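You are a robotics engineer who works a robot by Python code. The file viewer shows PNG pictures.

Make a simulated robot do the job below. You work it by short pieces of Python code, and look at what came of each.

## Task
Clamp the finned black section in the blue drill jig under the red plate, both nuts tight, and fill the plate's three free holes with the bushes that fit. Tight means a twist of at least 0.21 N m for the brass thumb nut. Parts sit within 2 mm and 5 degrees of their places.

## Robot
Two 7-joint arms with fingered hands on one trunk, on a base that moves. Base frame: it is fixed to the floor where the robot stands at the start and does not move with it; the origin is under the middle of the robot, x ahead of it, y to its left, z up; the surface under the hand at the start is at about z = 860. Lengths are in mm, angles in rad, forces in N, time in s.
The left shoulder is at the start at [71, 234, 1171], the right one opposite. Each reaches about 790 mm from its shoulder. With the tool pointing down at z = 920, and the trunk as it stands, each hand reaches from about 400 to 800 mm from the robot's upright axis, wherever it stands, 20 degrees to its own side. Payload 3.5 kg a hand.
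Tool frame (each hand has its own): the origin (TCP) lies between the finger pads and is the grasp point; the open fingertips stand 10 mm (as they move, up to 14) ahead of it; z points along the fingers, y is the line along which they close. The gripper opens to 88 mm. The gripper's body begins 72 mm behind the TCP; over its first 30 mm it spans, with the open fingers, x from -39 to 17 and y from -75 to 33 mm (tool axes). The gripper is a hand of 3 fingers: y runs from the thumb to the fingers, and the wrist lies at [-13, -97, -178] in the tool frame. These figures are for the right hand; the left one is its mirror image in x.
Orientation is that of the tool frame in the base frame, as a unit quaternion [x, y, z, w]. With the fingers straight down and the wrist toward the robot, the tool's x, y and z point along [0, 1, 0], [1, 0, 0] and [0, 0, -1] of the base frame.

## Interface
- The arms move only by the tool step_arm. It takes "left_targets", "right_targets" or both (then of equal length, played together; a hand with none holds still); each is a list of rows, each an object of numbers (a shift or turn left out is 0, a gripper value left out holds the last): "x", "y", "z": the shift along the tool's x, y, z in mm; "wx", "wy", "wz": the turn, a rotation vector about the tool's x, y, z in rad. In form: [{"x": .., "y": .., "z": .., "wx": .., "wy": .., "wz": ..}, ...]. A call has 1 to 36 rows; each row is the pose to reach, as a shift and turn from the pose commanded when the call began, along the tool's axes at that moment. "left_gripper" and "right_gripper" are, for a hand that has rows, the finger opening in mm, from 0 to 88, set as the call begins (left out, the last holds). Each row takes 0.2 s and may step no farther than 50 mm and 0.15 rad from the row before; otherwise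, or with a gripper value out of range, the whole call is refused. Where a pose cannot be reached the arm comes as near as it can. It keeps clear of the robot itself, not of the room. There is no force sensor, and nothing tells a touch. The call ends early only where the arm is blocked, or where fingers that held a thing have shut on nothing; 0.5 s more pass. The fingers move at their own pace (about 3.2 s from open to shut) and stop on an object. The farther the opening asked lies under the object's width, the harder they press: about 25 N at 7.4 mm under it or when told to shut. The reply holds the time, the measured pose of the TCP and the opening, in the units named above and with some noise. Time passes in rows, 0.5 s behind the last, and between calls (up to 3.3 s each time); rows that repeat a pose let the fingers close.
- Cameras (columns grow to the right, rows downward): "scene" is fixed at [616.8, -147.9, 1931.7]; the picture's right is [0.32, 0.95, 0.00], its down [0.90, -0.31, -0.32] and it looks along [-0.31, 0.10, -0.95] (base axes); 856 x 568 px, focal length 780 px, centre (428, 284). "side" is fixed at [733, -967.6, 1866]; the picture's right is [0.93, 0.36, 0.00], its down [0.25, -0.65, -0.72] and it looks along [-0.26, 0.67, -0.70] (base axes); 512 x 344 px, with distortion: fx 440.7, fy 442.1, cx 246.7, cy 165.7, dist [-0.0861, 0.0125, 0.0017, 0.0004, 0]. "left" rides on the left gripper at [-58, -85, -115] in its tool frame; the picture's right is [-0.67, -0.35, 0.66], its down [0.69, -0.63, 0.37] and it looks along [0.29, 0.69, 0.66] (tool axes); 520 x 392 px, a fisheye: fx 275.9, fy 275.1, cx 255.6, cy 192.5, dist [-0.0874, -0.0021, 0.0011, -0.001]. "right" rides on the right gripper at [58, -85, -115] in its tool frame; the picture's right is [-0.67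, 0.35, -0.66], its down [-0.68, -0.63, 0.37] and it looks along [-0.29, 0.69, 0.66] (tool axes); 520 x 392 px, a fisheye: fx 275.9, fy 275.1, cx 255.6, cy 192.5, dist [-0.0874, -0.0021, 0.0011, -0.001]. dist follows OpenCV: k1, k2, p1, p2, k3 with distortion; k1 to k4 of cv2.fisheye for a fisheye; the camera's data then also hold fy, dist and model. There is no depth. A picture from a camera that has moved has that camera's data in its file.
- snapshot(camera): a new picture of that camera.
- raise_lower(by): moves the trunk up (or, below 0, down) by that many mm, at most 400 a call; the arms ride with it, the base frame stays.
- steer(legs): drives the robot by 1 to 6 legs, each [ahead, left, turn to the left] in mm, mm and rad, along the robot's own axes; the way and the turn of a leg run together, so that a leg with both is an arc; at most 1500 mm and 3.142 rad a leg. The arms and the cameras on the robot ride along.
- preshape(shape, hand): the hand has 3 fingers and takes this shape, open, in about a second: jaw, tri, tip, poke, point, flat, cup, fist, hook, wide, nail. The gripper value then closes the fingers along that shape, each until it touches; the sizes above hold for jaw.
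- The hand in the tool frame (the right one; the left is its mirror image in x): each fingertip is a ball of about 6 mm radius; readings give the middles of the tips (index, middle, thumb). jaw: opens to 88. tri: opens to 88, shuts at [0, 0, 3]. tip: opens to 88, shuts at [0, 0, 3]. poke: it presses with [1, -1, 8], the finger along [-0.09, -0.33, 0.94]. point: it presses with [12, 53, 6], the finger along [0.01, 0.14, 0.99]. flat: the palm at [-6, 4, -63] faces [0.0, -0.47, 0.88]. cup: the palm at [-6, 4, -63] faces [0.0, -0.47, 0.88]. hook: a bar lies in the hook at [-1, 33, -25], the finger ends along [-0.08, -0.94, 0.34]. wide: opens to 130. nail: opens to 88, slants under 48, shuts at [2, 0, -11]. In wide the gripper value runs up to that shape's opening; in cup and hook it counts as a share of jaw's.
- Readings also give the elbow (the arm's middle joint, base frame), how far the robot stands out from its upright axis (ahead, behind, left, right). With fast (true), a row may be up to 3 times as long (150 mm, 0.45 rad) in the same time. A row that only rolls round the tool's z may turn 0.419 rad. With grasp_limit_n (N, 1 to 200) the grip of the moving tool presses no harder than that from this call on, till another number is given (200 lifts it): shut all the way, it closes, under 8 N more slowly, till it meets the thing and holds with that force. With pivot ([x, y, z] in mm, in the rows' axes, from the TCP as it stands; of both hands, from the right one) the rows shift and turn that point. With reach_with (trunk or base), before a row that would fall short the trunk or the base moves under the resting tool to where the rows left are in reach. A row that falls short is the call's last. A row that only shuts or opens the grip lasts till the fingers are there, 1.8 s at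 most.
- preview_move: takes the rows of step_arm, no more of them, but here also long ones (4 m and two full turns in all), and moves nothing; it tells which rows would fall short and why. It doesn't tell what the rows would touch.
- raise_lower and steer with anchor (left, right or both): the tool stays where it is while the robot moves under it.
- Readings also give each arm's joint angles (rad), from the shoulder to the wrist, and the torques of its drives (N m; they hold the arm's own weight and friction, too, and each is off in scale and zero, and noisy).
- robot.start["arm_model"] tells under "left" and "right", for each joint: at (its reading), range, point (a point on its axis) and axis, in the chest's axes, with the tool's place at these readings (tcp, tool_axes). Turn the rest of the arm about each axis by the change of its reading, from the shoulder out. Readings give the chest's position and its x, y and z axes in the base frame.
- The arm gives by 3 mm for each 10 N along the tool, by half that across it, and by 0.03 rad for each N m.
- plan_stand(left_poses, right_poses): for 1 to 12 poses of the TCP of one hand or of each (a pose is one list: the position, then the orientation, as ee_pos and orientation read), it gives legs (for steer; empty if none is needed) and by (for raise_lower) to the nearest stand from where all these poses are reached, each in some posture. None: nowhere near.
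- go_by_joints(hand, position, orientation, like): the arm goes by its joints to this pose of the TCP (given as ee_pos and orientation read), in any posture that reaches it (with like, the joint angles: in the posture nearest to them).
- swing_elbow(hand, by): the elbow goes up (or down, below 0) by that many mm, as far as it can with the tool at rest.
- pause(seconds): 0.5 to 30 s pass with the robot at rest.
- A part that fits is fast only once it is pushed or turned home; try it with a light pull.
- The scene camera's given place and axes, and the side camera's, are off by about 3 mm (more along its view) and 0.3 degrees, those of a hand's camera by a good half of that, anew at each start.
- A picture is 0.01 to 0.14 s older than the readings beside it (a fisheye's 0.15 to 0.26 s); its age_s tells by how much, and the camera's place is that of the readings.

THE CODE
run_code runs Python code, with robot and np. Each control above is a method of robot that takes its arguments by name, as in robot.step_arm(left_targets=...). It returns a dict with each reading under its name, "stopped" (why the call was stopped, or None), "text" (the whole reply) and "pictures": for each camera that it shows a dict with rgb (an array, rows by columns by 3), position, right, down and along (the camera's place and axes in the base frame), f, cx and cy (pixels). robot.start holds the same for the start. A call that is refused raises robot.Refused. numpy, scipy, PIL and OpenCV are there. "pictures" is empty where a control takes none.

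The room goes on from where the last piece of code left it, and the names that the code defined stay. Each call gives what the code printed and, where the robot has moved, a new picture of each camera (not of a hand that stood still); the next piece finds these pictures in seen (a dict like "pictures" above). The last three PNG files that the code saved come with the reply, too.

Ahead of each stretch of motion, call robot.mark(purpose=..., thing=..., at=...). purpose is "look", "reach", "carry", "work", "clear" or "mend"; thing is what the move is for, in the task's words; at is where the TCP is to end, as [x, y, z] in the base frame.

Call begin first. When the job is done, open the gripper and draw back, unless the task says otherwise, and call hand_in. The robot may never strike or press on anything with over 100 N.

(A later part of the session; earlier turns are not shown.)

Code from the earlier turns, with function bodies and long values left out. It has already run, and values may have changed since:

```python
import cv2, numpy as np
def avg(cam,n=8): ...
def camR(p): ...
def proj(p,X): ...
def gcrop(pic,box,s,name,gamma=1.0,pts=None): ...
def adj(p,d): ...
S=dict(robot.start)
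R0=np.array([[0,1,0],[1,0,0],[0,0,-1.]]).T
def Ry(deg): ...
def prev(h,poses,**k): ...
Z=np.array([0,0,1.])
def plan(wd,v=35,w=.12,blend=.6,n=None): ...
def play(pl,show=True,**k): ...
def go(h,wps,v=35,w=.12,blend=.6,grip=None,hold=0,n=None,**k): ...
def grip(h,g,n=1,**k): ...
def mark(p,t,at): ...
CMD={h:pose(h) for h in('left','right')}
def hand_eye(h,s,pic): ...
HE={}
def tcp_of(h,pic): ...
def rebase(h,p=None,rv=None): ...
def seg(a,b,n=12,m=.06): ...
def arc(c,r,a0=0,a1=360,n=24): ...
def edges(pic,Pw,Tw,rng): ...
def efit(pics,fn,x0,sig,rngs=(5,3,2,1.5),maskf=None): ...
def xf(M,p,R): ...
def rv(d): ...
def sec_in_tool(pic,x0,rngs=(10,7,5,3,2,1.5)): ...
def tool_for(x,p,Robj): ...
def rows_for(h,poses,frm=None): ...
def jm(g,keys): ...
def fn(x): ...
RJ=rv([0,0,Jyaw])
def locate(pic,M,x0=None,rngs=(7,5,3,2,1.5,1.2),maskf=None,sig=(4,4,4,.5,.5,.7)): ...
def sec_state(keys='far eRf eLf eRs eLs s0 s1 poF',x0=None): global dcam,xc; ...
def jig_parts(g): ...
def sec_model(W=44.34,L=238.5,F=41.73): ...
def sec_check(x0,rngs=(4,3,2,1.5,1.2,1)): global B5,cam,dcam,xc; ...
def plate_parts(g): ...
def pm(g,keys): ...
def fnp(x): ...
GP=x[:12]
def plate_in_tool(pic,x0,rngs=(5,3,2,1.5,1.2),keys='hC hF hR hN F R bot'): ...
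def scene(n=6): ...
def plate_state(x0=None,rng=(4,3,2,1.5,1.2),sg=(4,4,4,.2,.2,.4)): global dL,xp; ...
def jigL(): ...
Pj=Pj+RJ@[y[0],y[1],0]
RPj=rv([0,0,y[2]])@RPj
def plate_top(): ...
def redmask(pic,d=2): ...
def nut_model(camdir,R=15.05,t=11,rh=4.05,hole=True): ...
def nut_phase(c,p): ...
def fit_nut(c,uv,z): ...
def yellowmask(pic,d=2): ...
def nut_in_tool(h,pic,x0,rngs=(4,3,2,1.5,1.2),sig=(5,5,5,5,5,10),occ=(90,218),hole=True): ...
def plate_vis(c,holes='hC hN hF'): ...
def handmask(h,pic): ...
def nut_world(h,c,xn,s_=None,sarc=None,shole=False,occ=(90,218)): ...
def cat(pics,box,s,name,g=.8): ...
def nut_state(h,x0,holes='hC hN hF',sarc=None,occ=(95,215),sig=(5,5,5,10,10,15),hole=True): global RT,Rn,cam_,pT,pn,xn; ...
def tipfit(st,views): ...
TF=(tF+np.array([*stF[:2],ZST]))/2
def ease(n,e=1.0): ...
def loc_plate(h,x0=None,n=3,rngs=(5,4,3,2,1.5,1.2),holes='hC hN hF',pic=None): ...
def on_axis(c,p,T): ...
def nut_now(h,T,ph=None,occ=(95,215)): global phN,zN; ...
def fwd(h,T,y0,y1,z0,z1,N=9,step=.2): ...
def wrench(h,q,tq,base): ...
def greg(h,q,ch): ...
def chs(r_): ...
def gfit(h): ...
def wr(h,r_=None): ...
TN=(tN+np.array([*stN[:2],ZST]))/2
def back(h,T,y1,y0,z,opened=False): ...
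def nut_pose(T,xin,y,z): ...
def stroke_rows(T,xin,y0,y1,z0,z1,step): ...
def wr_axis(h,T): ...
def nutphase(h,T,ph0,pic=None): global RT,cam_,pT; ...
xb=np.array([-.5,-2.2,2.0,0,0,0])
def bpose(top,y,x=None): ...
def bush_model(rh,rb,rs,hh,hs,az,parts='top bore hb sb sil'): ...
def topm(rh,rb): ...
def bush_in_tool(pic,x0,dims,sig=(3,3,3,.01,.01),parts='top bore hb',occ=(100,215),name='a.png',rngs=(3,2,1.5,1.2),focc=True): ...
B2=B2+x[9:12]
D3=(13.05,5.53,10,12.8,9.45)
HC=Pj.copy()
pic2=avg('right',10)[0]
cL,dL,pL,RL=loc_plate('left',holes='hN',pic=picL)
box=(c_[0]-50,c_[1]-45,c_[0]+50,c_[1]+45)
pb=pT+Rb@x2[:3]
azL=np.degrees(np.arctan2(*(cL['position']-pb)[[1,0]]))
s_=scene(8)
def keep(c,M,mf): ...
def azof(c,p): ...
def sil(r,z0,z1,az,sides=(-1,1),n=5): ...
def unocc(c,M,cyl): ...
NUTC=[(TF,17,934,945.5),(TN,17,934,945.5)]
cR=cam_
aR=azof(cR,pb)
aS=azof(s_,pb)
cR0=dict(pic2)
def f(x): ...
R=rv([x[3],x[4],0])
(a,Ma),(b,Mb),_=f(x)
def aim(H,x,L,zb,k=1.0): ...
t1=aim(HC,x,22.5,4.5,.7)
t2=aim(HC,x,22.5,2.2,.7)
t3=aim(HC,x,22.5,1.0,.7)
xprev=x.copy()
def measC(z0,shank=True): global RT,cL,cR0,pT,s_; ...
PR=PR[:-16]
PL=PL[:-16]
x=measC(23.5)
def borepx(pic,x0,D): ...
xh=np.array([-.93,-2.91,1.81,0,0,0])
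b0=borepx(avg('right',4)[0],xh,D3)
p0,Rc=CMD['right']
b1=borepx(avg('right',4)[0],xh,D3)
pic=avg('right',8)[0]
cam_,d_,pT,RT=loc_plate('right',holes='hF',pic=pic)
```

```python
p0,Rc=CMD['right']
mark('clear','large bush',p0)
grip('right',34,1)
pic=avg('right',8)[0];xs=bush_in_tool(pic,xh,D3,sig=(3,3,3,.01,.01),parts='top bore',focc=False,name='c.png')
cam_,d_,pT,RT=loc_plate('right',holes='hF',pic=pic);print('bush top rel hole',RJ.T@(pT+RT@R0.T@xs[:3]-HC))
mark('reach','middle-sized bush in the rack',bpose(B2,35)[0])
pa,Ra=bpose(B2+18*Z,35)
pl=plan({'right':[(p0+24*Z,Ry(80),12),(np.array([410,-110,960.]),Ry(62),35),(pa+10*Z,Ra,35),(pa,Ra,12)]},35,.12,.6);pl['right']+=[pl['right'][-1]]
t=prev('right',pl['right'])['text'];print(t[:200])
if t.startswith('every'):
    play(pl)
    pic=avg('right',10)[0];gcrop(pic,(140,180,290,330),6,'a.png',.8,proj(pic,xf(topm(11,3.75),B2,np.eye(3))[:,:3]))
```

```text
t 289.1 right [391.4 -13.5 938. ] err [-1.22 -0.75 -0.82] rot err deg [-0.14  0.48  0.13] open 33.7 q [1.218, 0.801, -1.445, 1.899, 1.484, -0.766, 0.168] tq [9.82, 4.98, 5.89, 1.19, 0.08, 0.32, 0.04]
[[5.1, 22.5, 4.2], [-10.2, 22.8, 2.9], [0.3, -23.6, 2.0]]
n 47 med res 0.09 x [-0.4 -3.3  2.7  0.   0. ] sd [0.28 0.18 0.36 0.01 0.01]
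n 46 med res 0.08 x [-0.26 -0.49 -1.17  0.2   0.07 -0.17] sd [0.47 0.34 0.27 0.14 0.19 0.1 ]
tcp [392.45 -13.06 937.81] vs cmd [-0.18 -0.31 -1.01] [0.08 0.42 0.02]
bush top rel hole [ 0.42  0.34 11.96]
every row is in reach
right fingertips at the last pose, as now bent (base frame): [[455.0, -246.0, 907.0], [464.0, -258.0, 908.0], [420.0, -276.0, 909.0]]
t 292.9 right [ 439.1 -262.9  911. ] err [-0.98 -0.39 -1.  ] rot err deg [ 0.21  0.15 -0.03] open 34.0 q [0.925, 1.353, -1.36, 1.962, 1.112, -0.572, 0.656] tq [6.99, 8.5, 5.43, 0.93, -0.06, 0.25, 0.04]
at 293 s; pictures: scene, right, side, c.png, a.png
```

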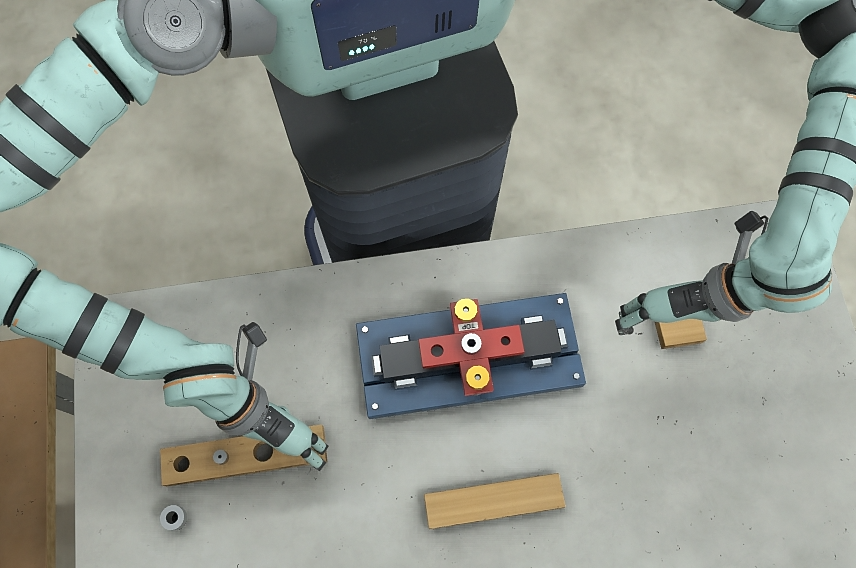

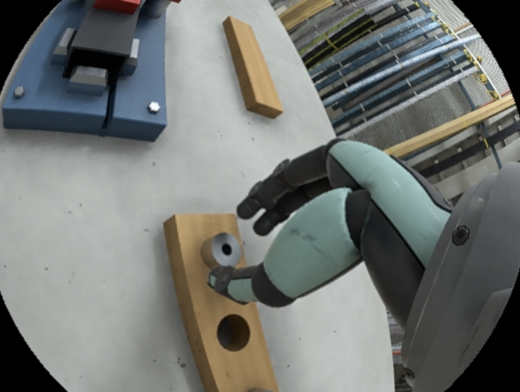

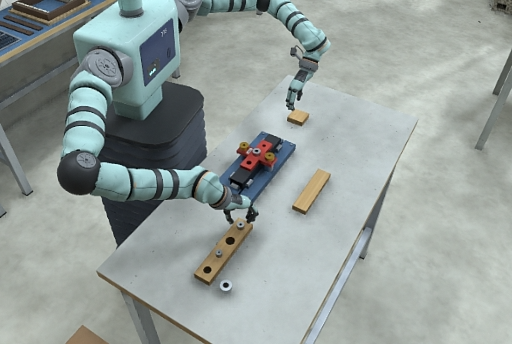

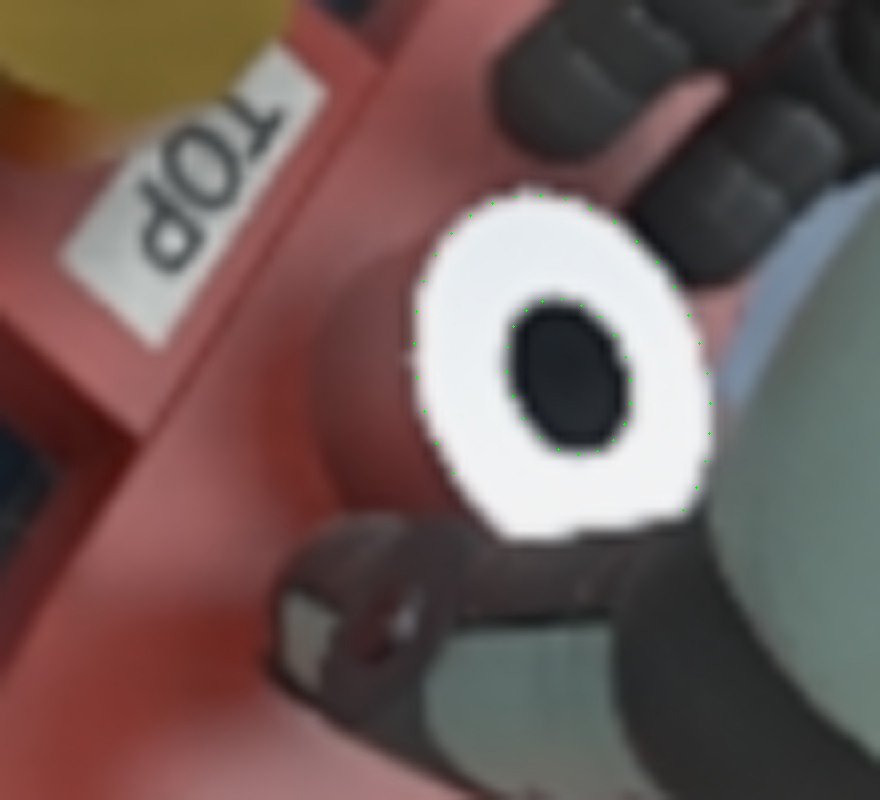

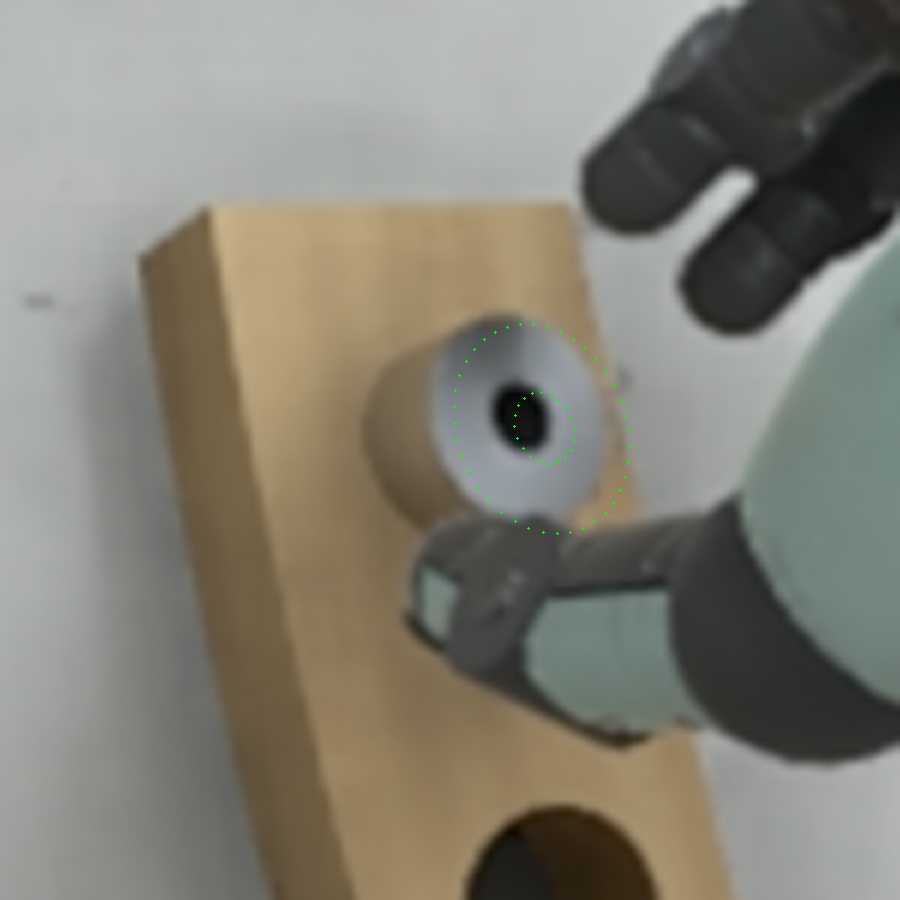

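```python
D2=(10.95,3.75,7.9,12.8,9.7)
def hover_fit(B,D):
    pic=avg('right',10)[0];p,R=tcp_of('right',pic);zt=np.mean([p[2],CMD['right'][0][2],S['right_ee_pos'][2]]);print('z',p[2],CMD['right'][0][2],S['right_ee_pos'][2])
    x=bush_in_tool(pic,np.array([*xb[:2],B[2]-zt,0,0]),D,sig=(4,4,.7,.01,.01),parts='top bore',focc=False,rngs=(6,5,4,3,2,1.5),occ=(120,215))
    x[2]=B[2]-zt
    x=bush_in_tool(pic,x,D,sig=(4,4,.7,.01,.01),parts='top bore hb',focc=False,rngs=(3,2,1.5,1.2),occ=(120,215),name='c.png')
    pT=B-R@R0.T@x[:3];print('tcp vs cmd',pT-CMD['right'][0]);return pT
pT=hover_fit(B2,D2)
```

```text
z 911.8493188235229 911.9990937070252 911.0
n 48 med res 0.17 x [  2.79  -2.59 -17.14   0.     0.  ] sd [0.46 0.3  0.68 0.01 0.01]
n 55 med res 0.11 x [  2.51  -2.42 -16.76   0.     0.  ] sd [0.37 0.23 0.55 0.01 0.01]
tcp vs cmd [-2.56 -1.54  0.76]
at 293 s; pictures: a.png, c.png
```

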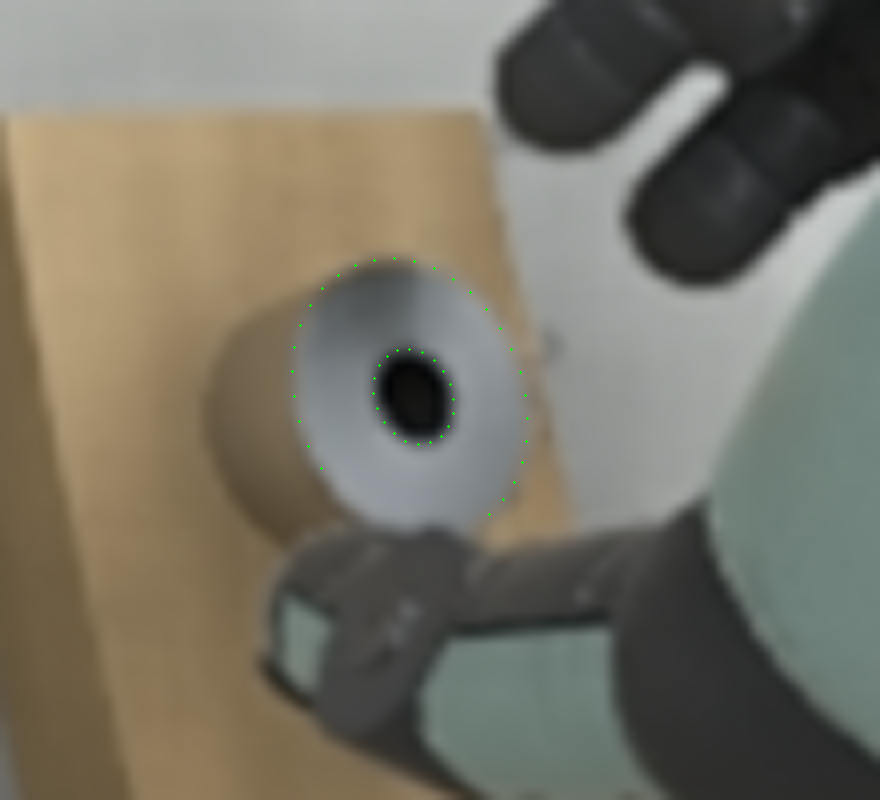

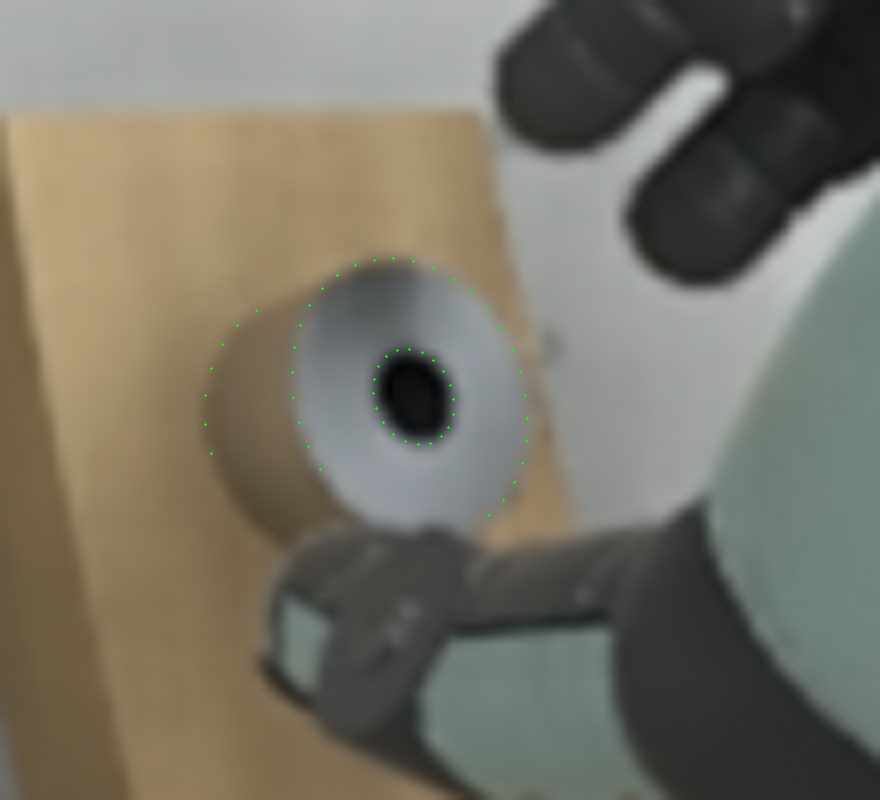

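```python
xb=np.array([-.8,-2.3,1.7,0,0,0])
CMD['right']=(B2-CMD['right'][1]@R0.T@np.array([2.2,-2.2,-16.3]),CMD['right'][1])
go('right',[bpose(B2,35)],v=10,hold=1)
pic0=avg('right',10)[0]
x0=bush_in_tool(pic0,xb,D2,sig=(3,3,1,.01,.01),parts='top bore hb',focc=False,rngs=(4,3,2,1.5,1.2));print(tcp_of('right',pic0)[0]-CMD['right'][0])
```

```text
t 294.2 right [ 442.1 -262.1  893.3] err [ 1.84  0.15 -1.  ] rot err deg [ 0.21  0.15 -0.03] open 34.0 q [0.895, 1.307, -1.36, 1.915, 1.072, -0.555, 0.656] tq [7.24, 9.65, 5.63, 1.27, -0.11, 0.19, 0.06]
n 53 med res 0.1 x [-2.27 -3.16  1.5  -0.    0.  ] sd [0.3  0.19 0.42 0.01 0.01]
[-0.28  1.04  0.  ]
at 294 s; pictures: scene, right, side, a.png
```

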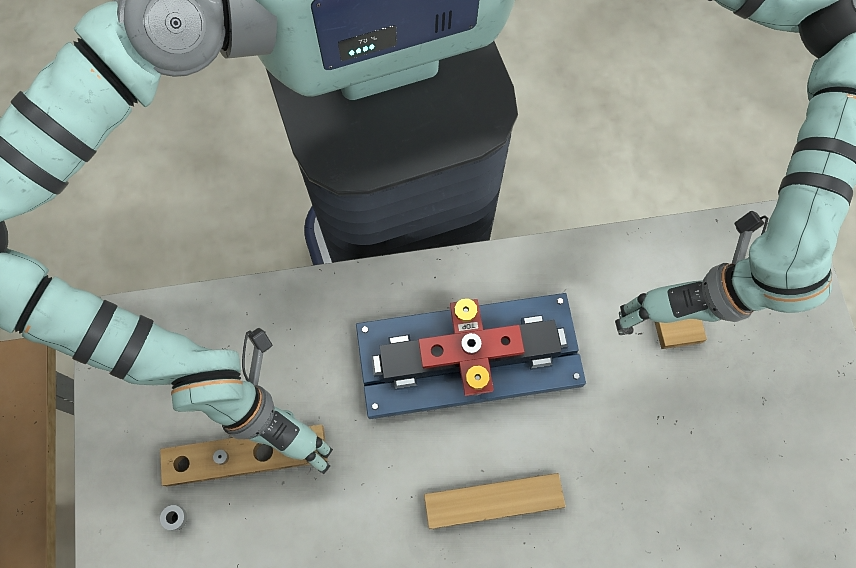

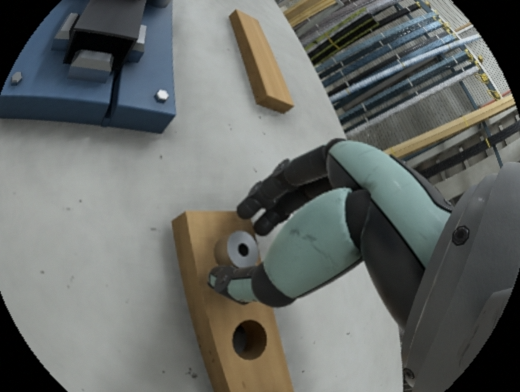

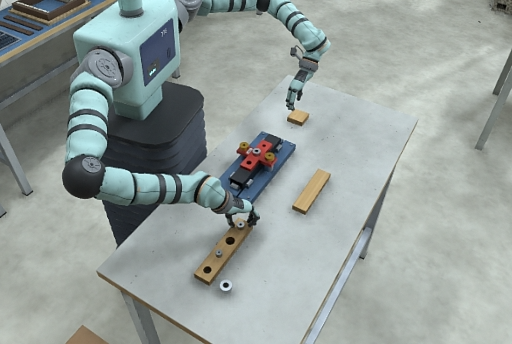

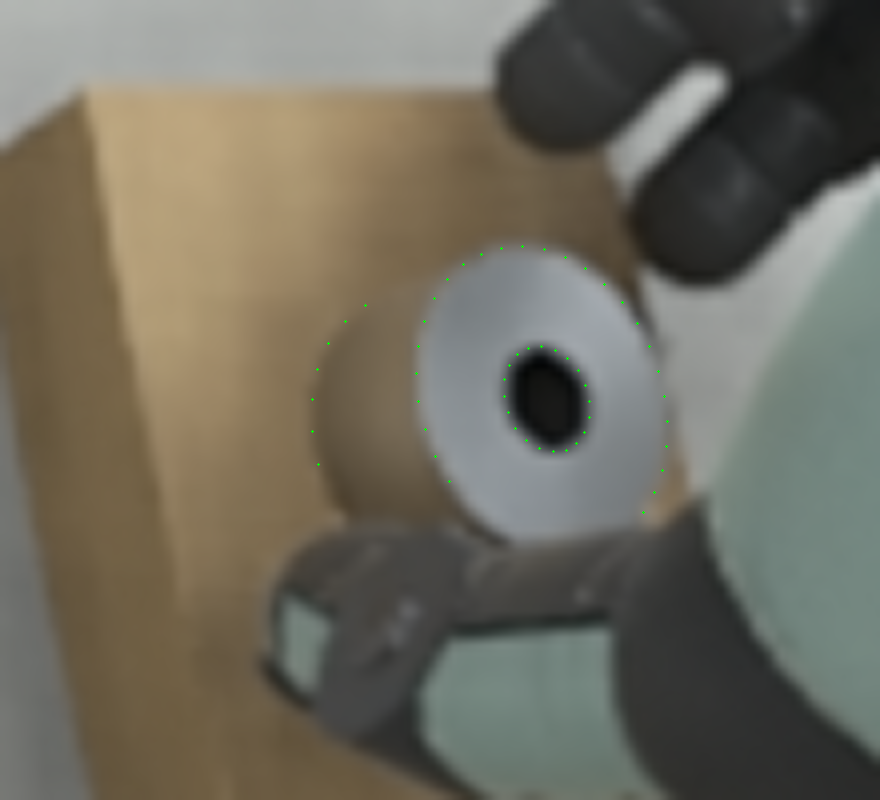

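```python
CMD['right']=(B2-CMD['right'][1]@R0.T@x0[:3],CMD['right'][1])
play({'right':[bpose(B2,35)]*6},right_gripper=0,grasp_limit_n=6);print(S['right_fingertips'])
pic1=avg('right',10)[0]
x1=bush_in_tool(pic1,xb,D2,sig=(3,3,.7,3,3),parts='top bore hb',occ=(90,225));print(wr('right')[0])
gcrop(pic1,(175,200,285,300),8,'b.png',.7)
```

```text
t 295.9 right [ 439.7 -261.7  893.9] err [-0.56  0.55 -0.4 ] rot err deg [ 0.21  0.15 -0.03] open 14.8 q [0.894, 1.314, -1.36, 1.918, 1.07, -0.552, 0.654] tq [7.17, 9.7, 5.26, 0.85, -0.02, 0.18, 0.01]
[[5.7, 11.3, 3.1], [-9.9, 11.0, 3.9], [-0.3, -15.8, 1.9]]
n 43 med res 0.11 x [-1.87 -2.72  1.47 -0.08  0.68] sd [0.37 0.25 0.51 0.63 1.02]
[-0.22  0.1   0.62 -0.   -0.01 -0.01]
at 296 s; pictures: scene, right, side, a.png, b.png
```

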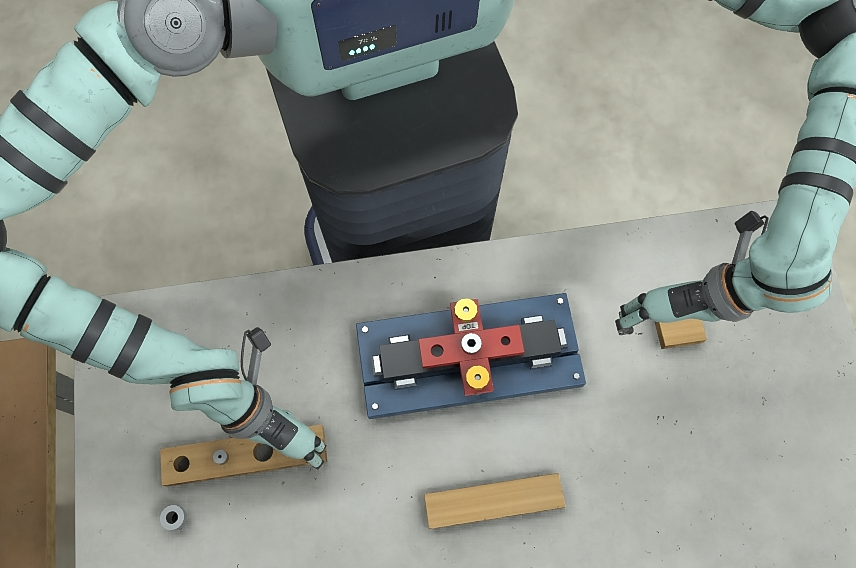

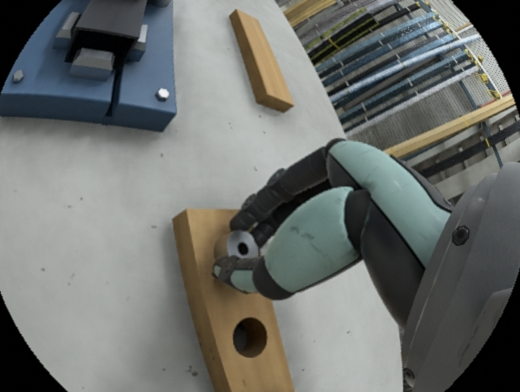

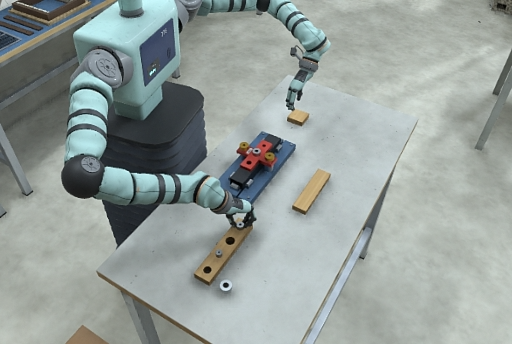

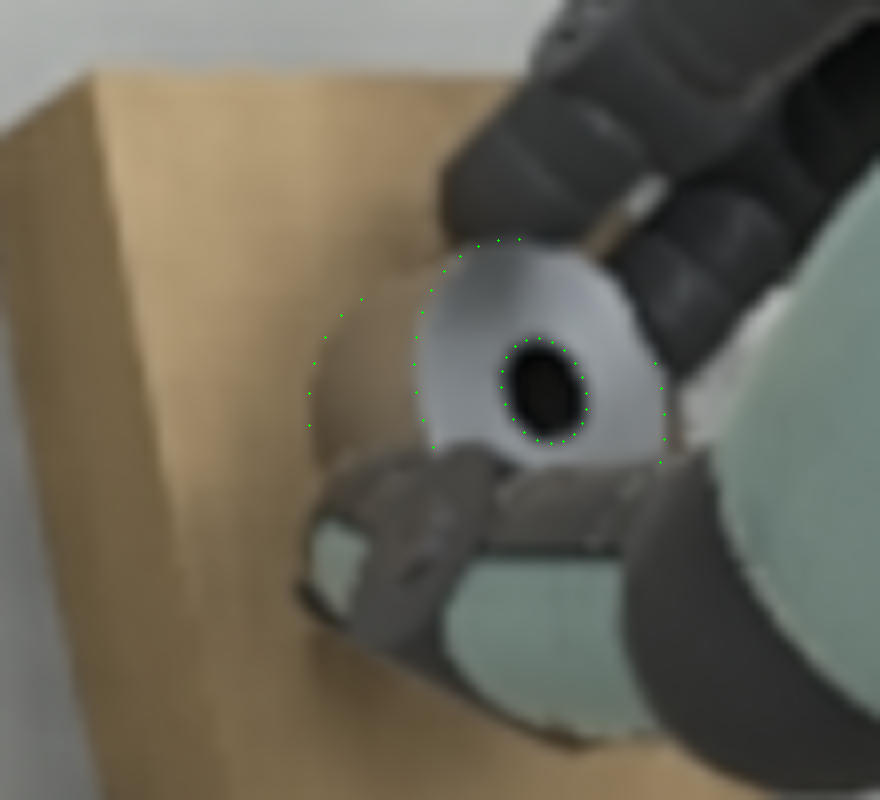

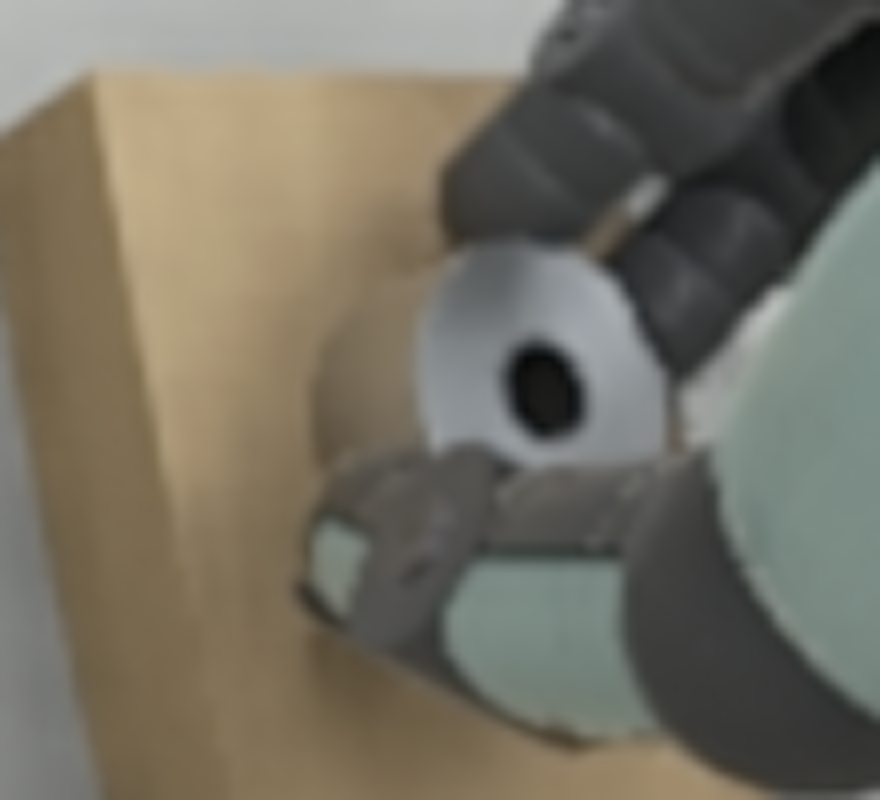

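```python
HF=xf(pm(GP,'hF'),Pj,RPj)[:,:3].mean(0);HNo=xf(pm(GP,'hN'),Pj,RPj)[:,:3].mean(0);print(HF,HNo,GP)
xh=np.array([-1.5,-2.8,1.5,0,0,0])
mark('carry','middle-sized bush into the right hole',bpose(HF+12.7*Z,35,xh)[0])
p0=CMD['right'][0];pa,Ra=bpose(HF+28.5*Z,35,xh)
go('right',[(p0+14*Z,Ra,6),(p0+30*Z,Ra,16),(np.array([405,-150,958.]),Ra,32),(pa+10*Z,Ra,28),(pa,Ra,8)],hold=1)
pic2=avg('right',10)[0]
x2=bush_in_tool(pic2,xh,D2,sig=(3,3,.5,3,3),parts='top bore hb sb',occ=(90,225))
cam_,d_,pT,RT=loc_plate('right',holes='hN',pic=pic2)
Rb=RT@R0.T;pb=pT+Rb@x2[:3];RB=Rb@rv([x2[3],x2[4],0]);print('top',RJ.T@(pb-HF),'bottom',RJ.T@(pb-22.5*RB[:,2]-HF))
q=avg('left',12)[0];cL={**cL,'f32':q['f32'],'rgb':q['rgb']};cLa=adj(cL,np.r_[xprev[11:14],np.radians(xprev[14:17])])
c_=proj(cLa,HF+10*Z)[0].astype(int);box=(c_[0]-45,c_[1]-40,c_[0]+45,c_[1]+40)
gcrop(cLa,box,10,'b.png',.7,proj(cLa,xf(bush_model(*D2,azof(cLa,pb),'sb'),pb,RB)[:,:3]))
s_=scene(8);c_=proj(s_,pb)[0].astype(int);gcrop(s_,(c_[0]-35,c_[1]-30,c_[0]+35,c_[1]+30),10,'c.png',.8,proj(s_,xf(topm(11,3.7),pb,RB)[:,:3]))
```

```text
[386.72 -59.26 928.56] [403.53  30.61 928.56] [18.67 67.5  62.27 45.71 45.72 11.85 10.29  6.18  8.27  5.44  7.82 18.75]
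t 299.6 right [387.5 -56.  953.6] err [ 1.16  0.11 -1.96] rot err deg [ 0.11  0.2  -0.03] open 13.1 q [1.059, 0.862, -1.307, 2.196, 0.983, -1.339, 1.454] tq [8.65, 5.27, 5.5, 1.78, -0.3, 0.08, 0.03]
n 47 med res 0.12 x [-2.13 -3.19  1.5   2.03  0.5 ] sd [0.29 0.18 0.38 0.35 0.8 ]
n 49 med res 0.03 x [ 1.16 -0.26 -0.78  0.09  0.03  0.06] sd [0.54 0.66 1.06 0.21 0.24 0.1 ]
tcp [387.45 -56.09 954.72] vs cmd [ 1.1   0.02 -0.83] [-0.02  0.09  0.05]
top [ 0.92 -0.51 27.66] bottom [ 0.19 -0.1   5.18]
at 300 s; pictures: scene, right, side, a.png, b.png, c.png
```

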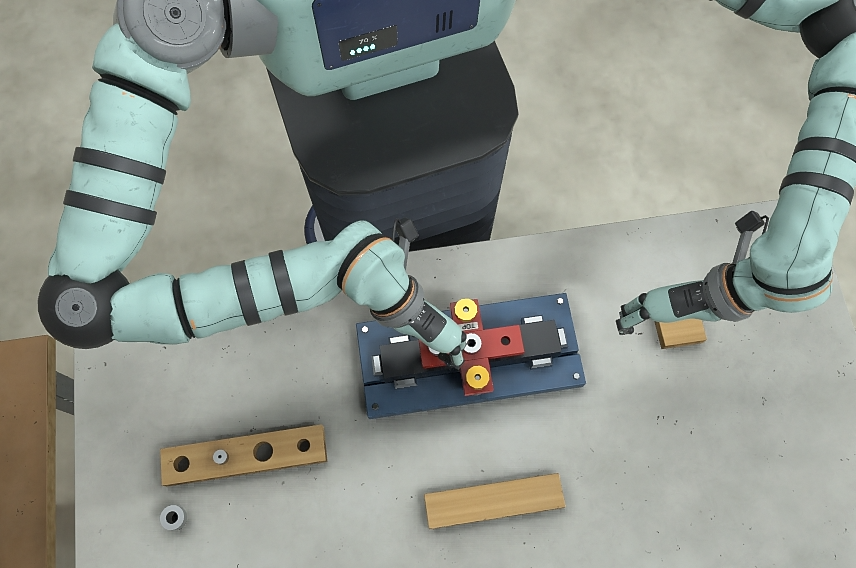

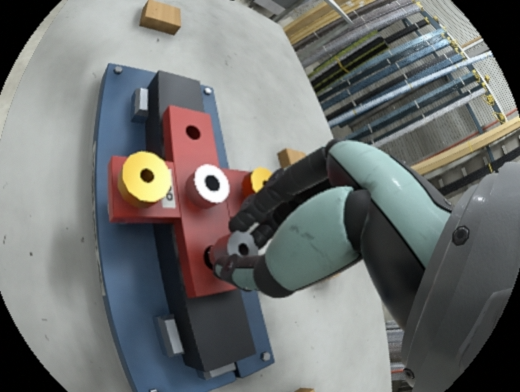

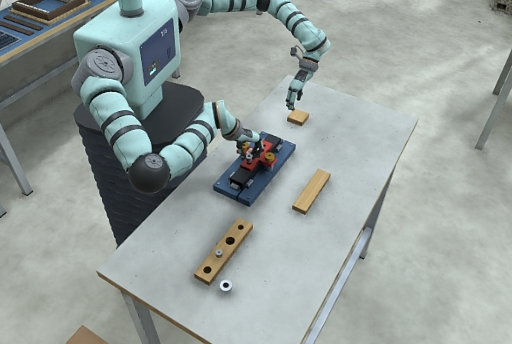

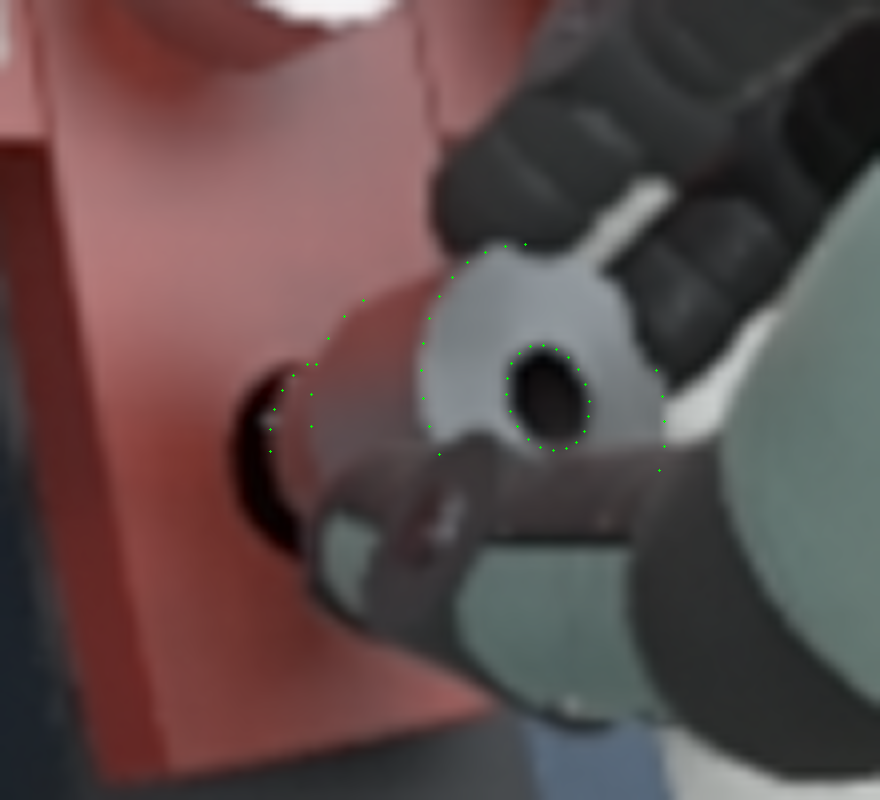

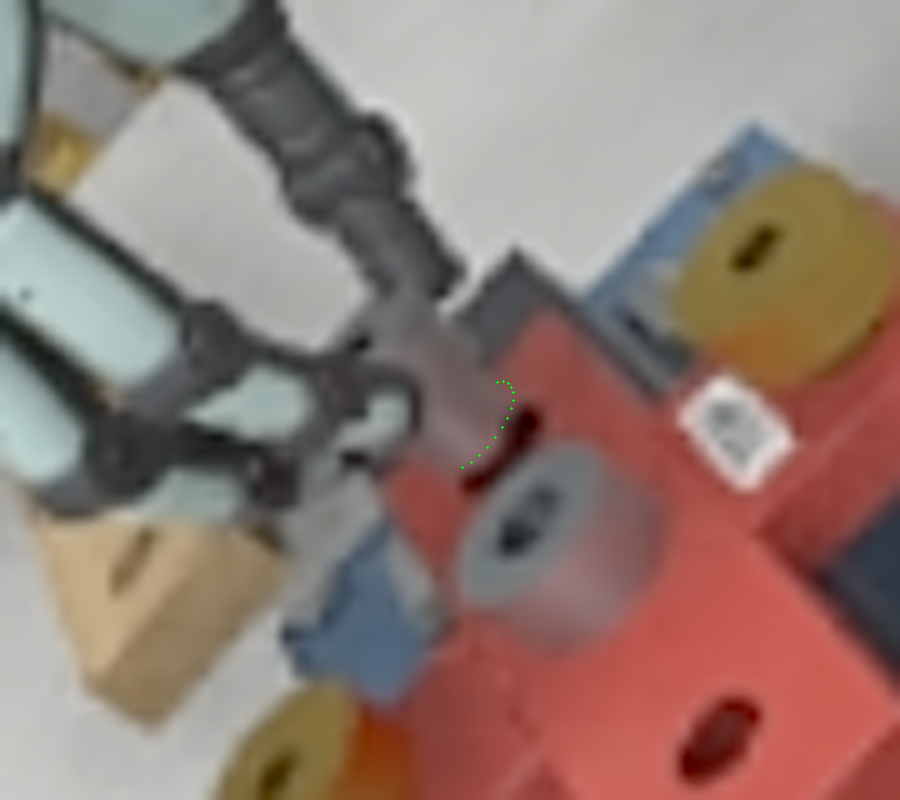

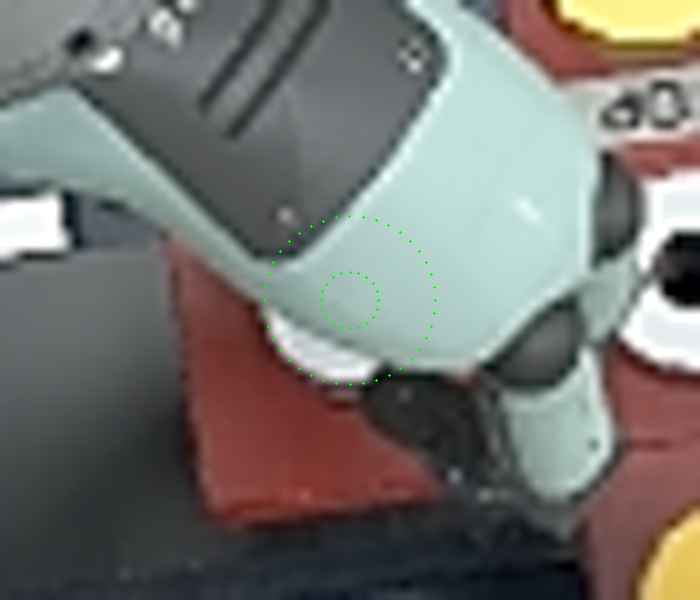

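```python
def joint(H,D,rH,pic2,cam_,pb,holes,cyls,sarc,x0,rngs=(3,2,1.5,1.2),Lsides=(-1,1),Larc=(-50,50),Rarc=(-70,20),holeL=None,freeL=1.):
    global pT,RT
    rh,rb,rs0,hh,hs=D
    cR0=dict(pic2);cR0['position']=cam_['position'];aR=azof(cam_,pb);aL=azof(cLa,pb)
    PR=unocc(cam_,keep(cam_,plate_vis(cam_,holes),handmask('right',cam_)),cyls)
    if Rarc:PR=np.vstack([PR,arc(H,rH,aR+Rarc[0],aR+Rarc[1],14)])
    PL=unocc(cLa,keep(cLa,plate_vis(cLa,holes),redmask(cLa)),cyls+[(H,24,940,990)])
    if holeL:PL=np.vstack([PL,arc(H,rH,aL+holeL[0],aL+holeL[1],12)])
    def f(x):
        p=H+RJ@x[:3];R=RJ@rv([x[3],x[4],0])@RJ.T
        a=adj(cR0,np.r_[x[5:8],np.radians(x[8:11])]);b=adj(cLa,np.r_[x[11:14],np.radians(x[14:17])])
        rs,L=x[17],x[18]
        mR=np.vstack([arc((0,0,0),rh,aR-95,aR-20,10),arc((0,0,0),rb,aR+60,aR+360,14),arc((0,0,-hh),rh,aR-80,aR-15,8),arc((0,0,-L),rs,aR-40,aR+10,8)])
        mL=np.vstack([arc((0,0,-L),rs,aL+Larc[0],aL+Larc[1],8),sil(rs,-17,-21,aL,Lsides)])
        o=[(a,np.vstack([PR,xf(mR,p,R)])),(b,np.vstack([PL,xf(mL,p,R)]))]
        if sarc:o.append((s_,xf(arc((0,0,0),rh,*sarc,8),p,R)))
        return o
    x=efit(None,f,list(x0)+[0]*12+[rs0,22.5],[2,2,2,3,3,3,3,3,.15,.15,.15,.3,.3,.3,.05,.05,.05,.15,freeL],rngs)
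    R=rv([x[3],x[4],0]);print('bottom',x[:3]-x[18]*R[:,2])
    (a,Ma),(b,Mb)=f(x)[:2];pT,RT=tcp_of('right',a);print('tcp',pT,pT-CMD['right'][0],'in tool',R0@RT.T@(H+RJ@x[:3]-pT))
    gcrop(a,(100,90,290,310),4,'a.png',.8,proj(a,Ma[:,:3]));gcrop(b,box,9,'b.png',.8,proj(b,Mb[:,:3]));return x
x=joint(HF,D2,GP[8],pic2,cam_,pb,'hN',NUTC+[(HC,15,929,942)],(-90,-15),[.9,-.5,27.7,1,1.5],freeL=.3)
print([ (j['range']) for j in robot.start['arm_model']['right']['joints']] if 'joints' in robot.start['arm_model']['right'] else robot.start['arm_model']['right'].keys())
```

```text
n 201 med res 0.1 x [ 0.83 -0.42 27.4   2.16  0.33 -0.12  0.38 -0.3   0.08 -0.02 -0.05  0.03  0.03  0.   -0.   -0.   -0.01  7.92 23.02] sd [0.2  0.15 0.26 0.82 0.6  0.36 0.46 0.43 0.14 0.13 0.09 0.21 0.26 0.23 0.04 0.05 0.04 0.11 0.31]
bottom [0.7  0.44 4.4 ]
tcp [387.43 -55.9  954.51] [ 1.09  0.2  -1.05] in tool [-2.22 -3.23  1.44]
dict_keys(['at', 'range', 'point', 'axis', 'slides', 'tcp', 'tool_axes'])
at 300 s; pictures: a.png, b.png
```

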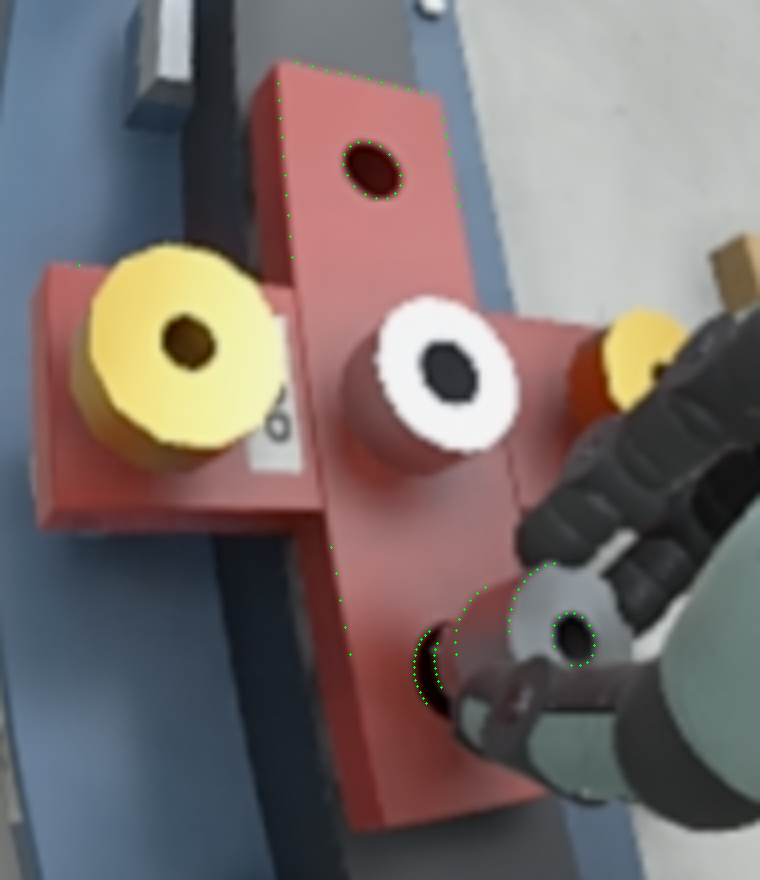

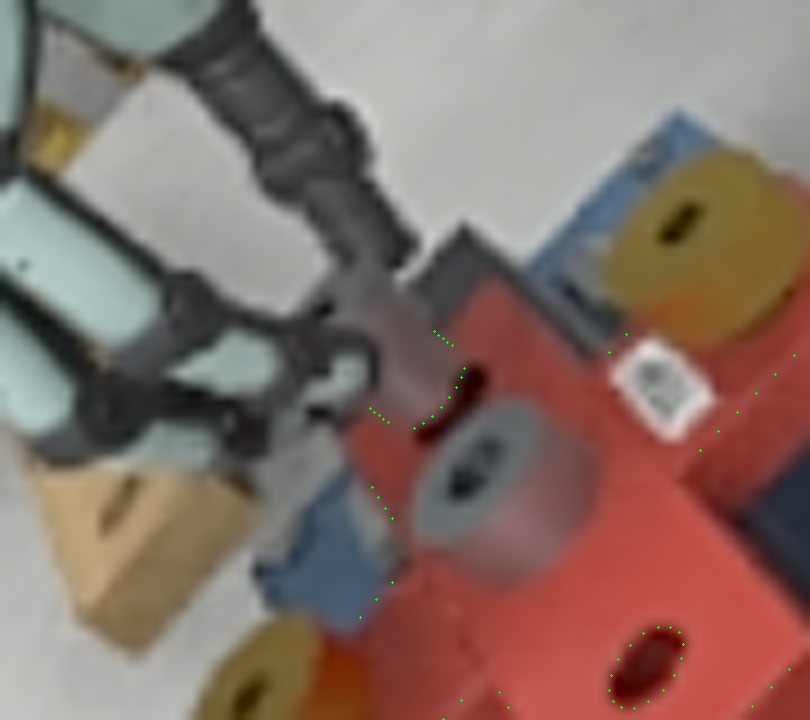

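```python
print(robot.start['arm_model']['right']['range'])
xm=np.array([.86,-.45,27.5,1.7,.9]);xh=np.array([-2.18,-3.21,1.47,0,0,0])
CMD['right']=(pT.copy(),CMD['right'][1])
bt=RT.T@(HF+RJ@(xm[:3]-22.7*rv([xm[3],xm[4],0])[:,2])-pT)
t1=aim(HF,xm,22.7,3.6,.8);t2=aim(HF,xm,22.7,2.0,.8);t3=aim(HF,xm,22.7,1.2,.8)
play({'right':[t1,t2,t3,t3]})
def rimcheck(H,rH,holes,cyls,extra=None):
    global pT,RT
    pic=avg('right',10)[0];c=dict(pic);c['position']=CMD['right'][0]+camR(pic)@HE['right'][1].T@HE['right'][0];aR=azof(c,H)
    M=unocc(c,keep(c,plate_vis(c,holes),handmask('right',c)),cyls)
    if extra is not None:M=np.vstack([M,extra])
    c,d=locate(c,M,None,(4,3,2,1.5,1.2),sig=(1,1,1,.15,.15,.15));pT,RT=tcp_of('right',c)
    print('tcp vs cmd',pT-CMD['right'][0],'bottom',RJ.T@(pT+RT@bt-H))
    gcrop(c,(175,200,285,300),8,'a.png',.7,proj(c,np.vstack([M,arc(H,rH,aR-90,aR+30,10)])[:,:3]));gcrop(c,(175,200,285,300),8,'c.png',.7);gcrop(avg('left',10)[0],box,10,'b.png',.7);return c
w,lb,le,db,de,t_,rC,rN,rF,rR,rL,we=GP
EF=xf(np.vstack([seg((-we,-le,0),(we-8,-le,0),10,.1),seg((-we,-le,0),(-we,-w,0),10,.1)]),Pj,RPj)
c=rimcheck(HF,GP[8],'hN',NUTC+[(HC,15,929,942)],EF)
```

```text
[[-1.15192, 2.96706], [-0.40143, 2.56563], [-2.56563, 2.56563], [0.03491, 2.51327], [-2.86234, 2.86234], [-2.86234, 2.86234], [-3.00197, 3.00197]]
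t 300.7 right [387.1 -57.7 950.6] err [ 0.37 -2.21 -0.21] rot err deg [ 0.28 -0.08 -0.02] open 12.5 q [1.059, 0.852, -1.319, 2.192, 0.974, -1.365, 1.461] tq [8.72, 4.26, 5.56, 1.8, -0.31, 0.04, 0.03]
n 59 med res 0.1 x [ 0.6  -2.03  0.09 -0.04 -0.06 -0.02] sd [0.34 0.4  0.48 0.12 0.14 0.07]
tcp vs cmd [ 0.71 -2.15  0.19] bottom [ 1.12 -1.92  1.38]
at 301 s; pictures: scene, right, side, a.png, c.png, b.png
```

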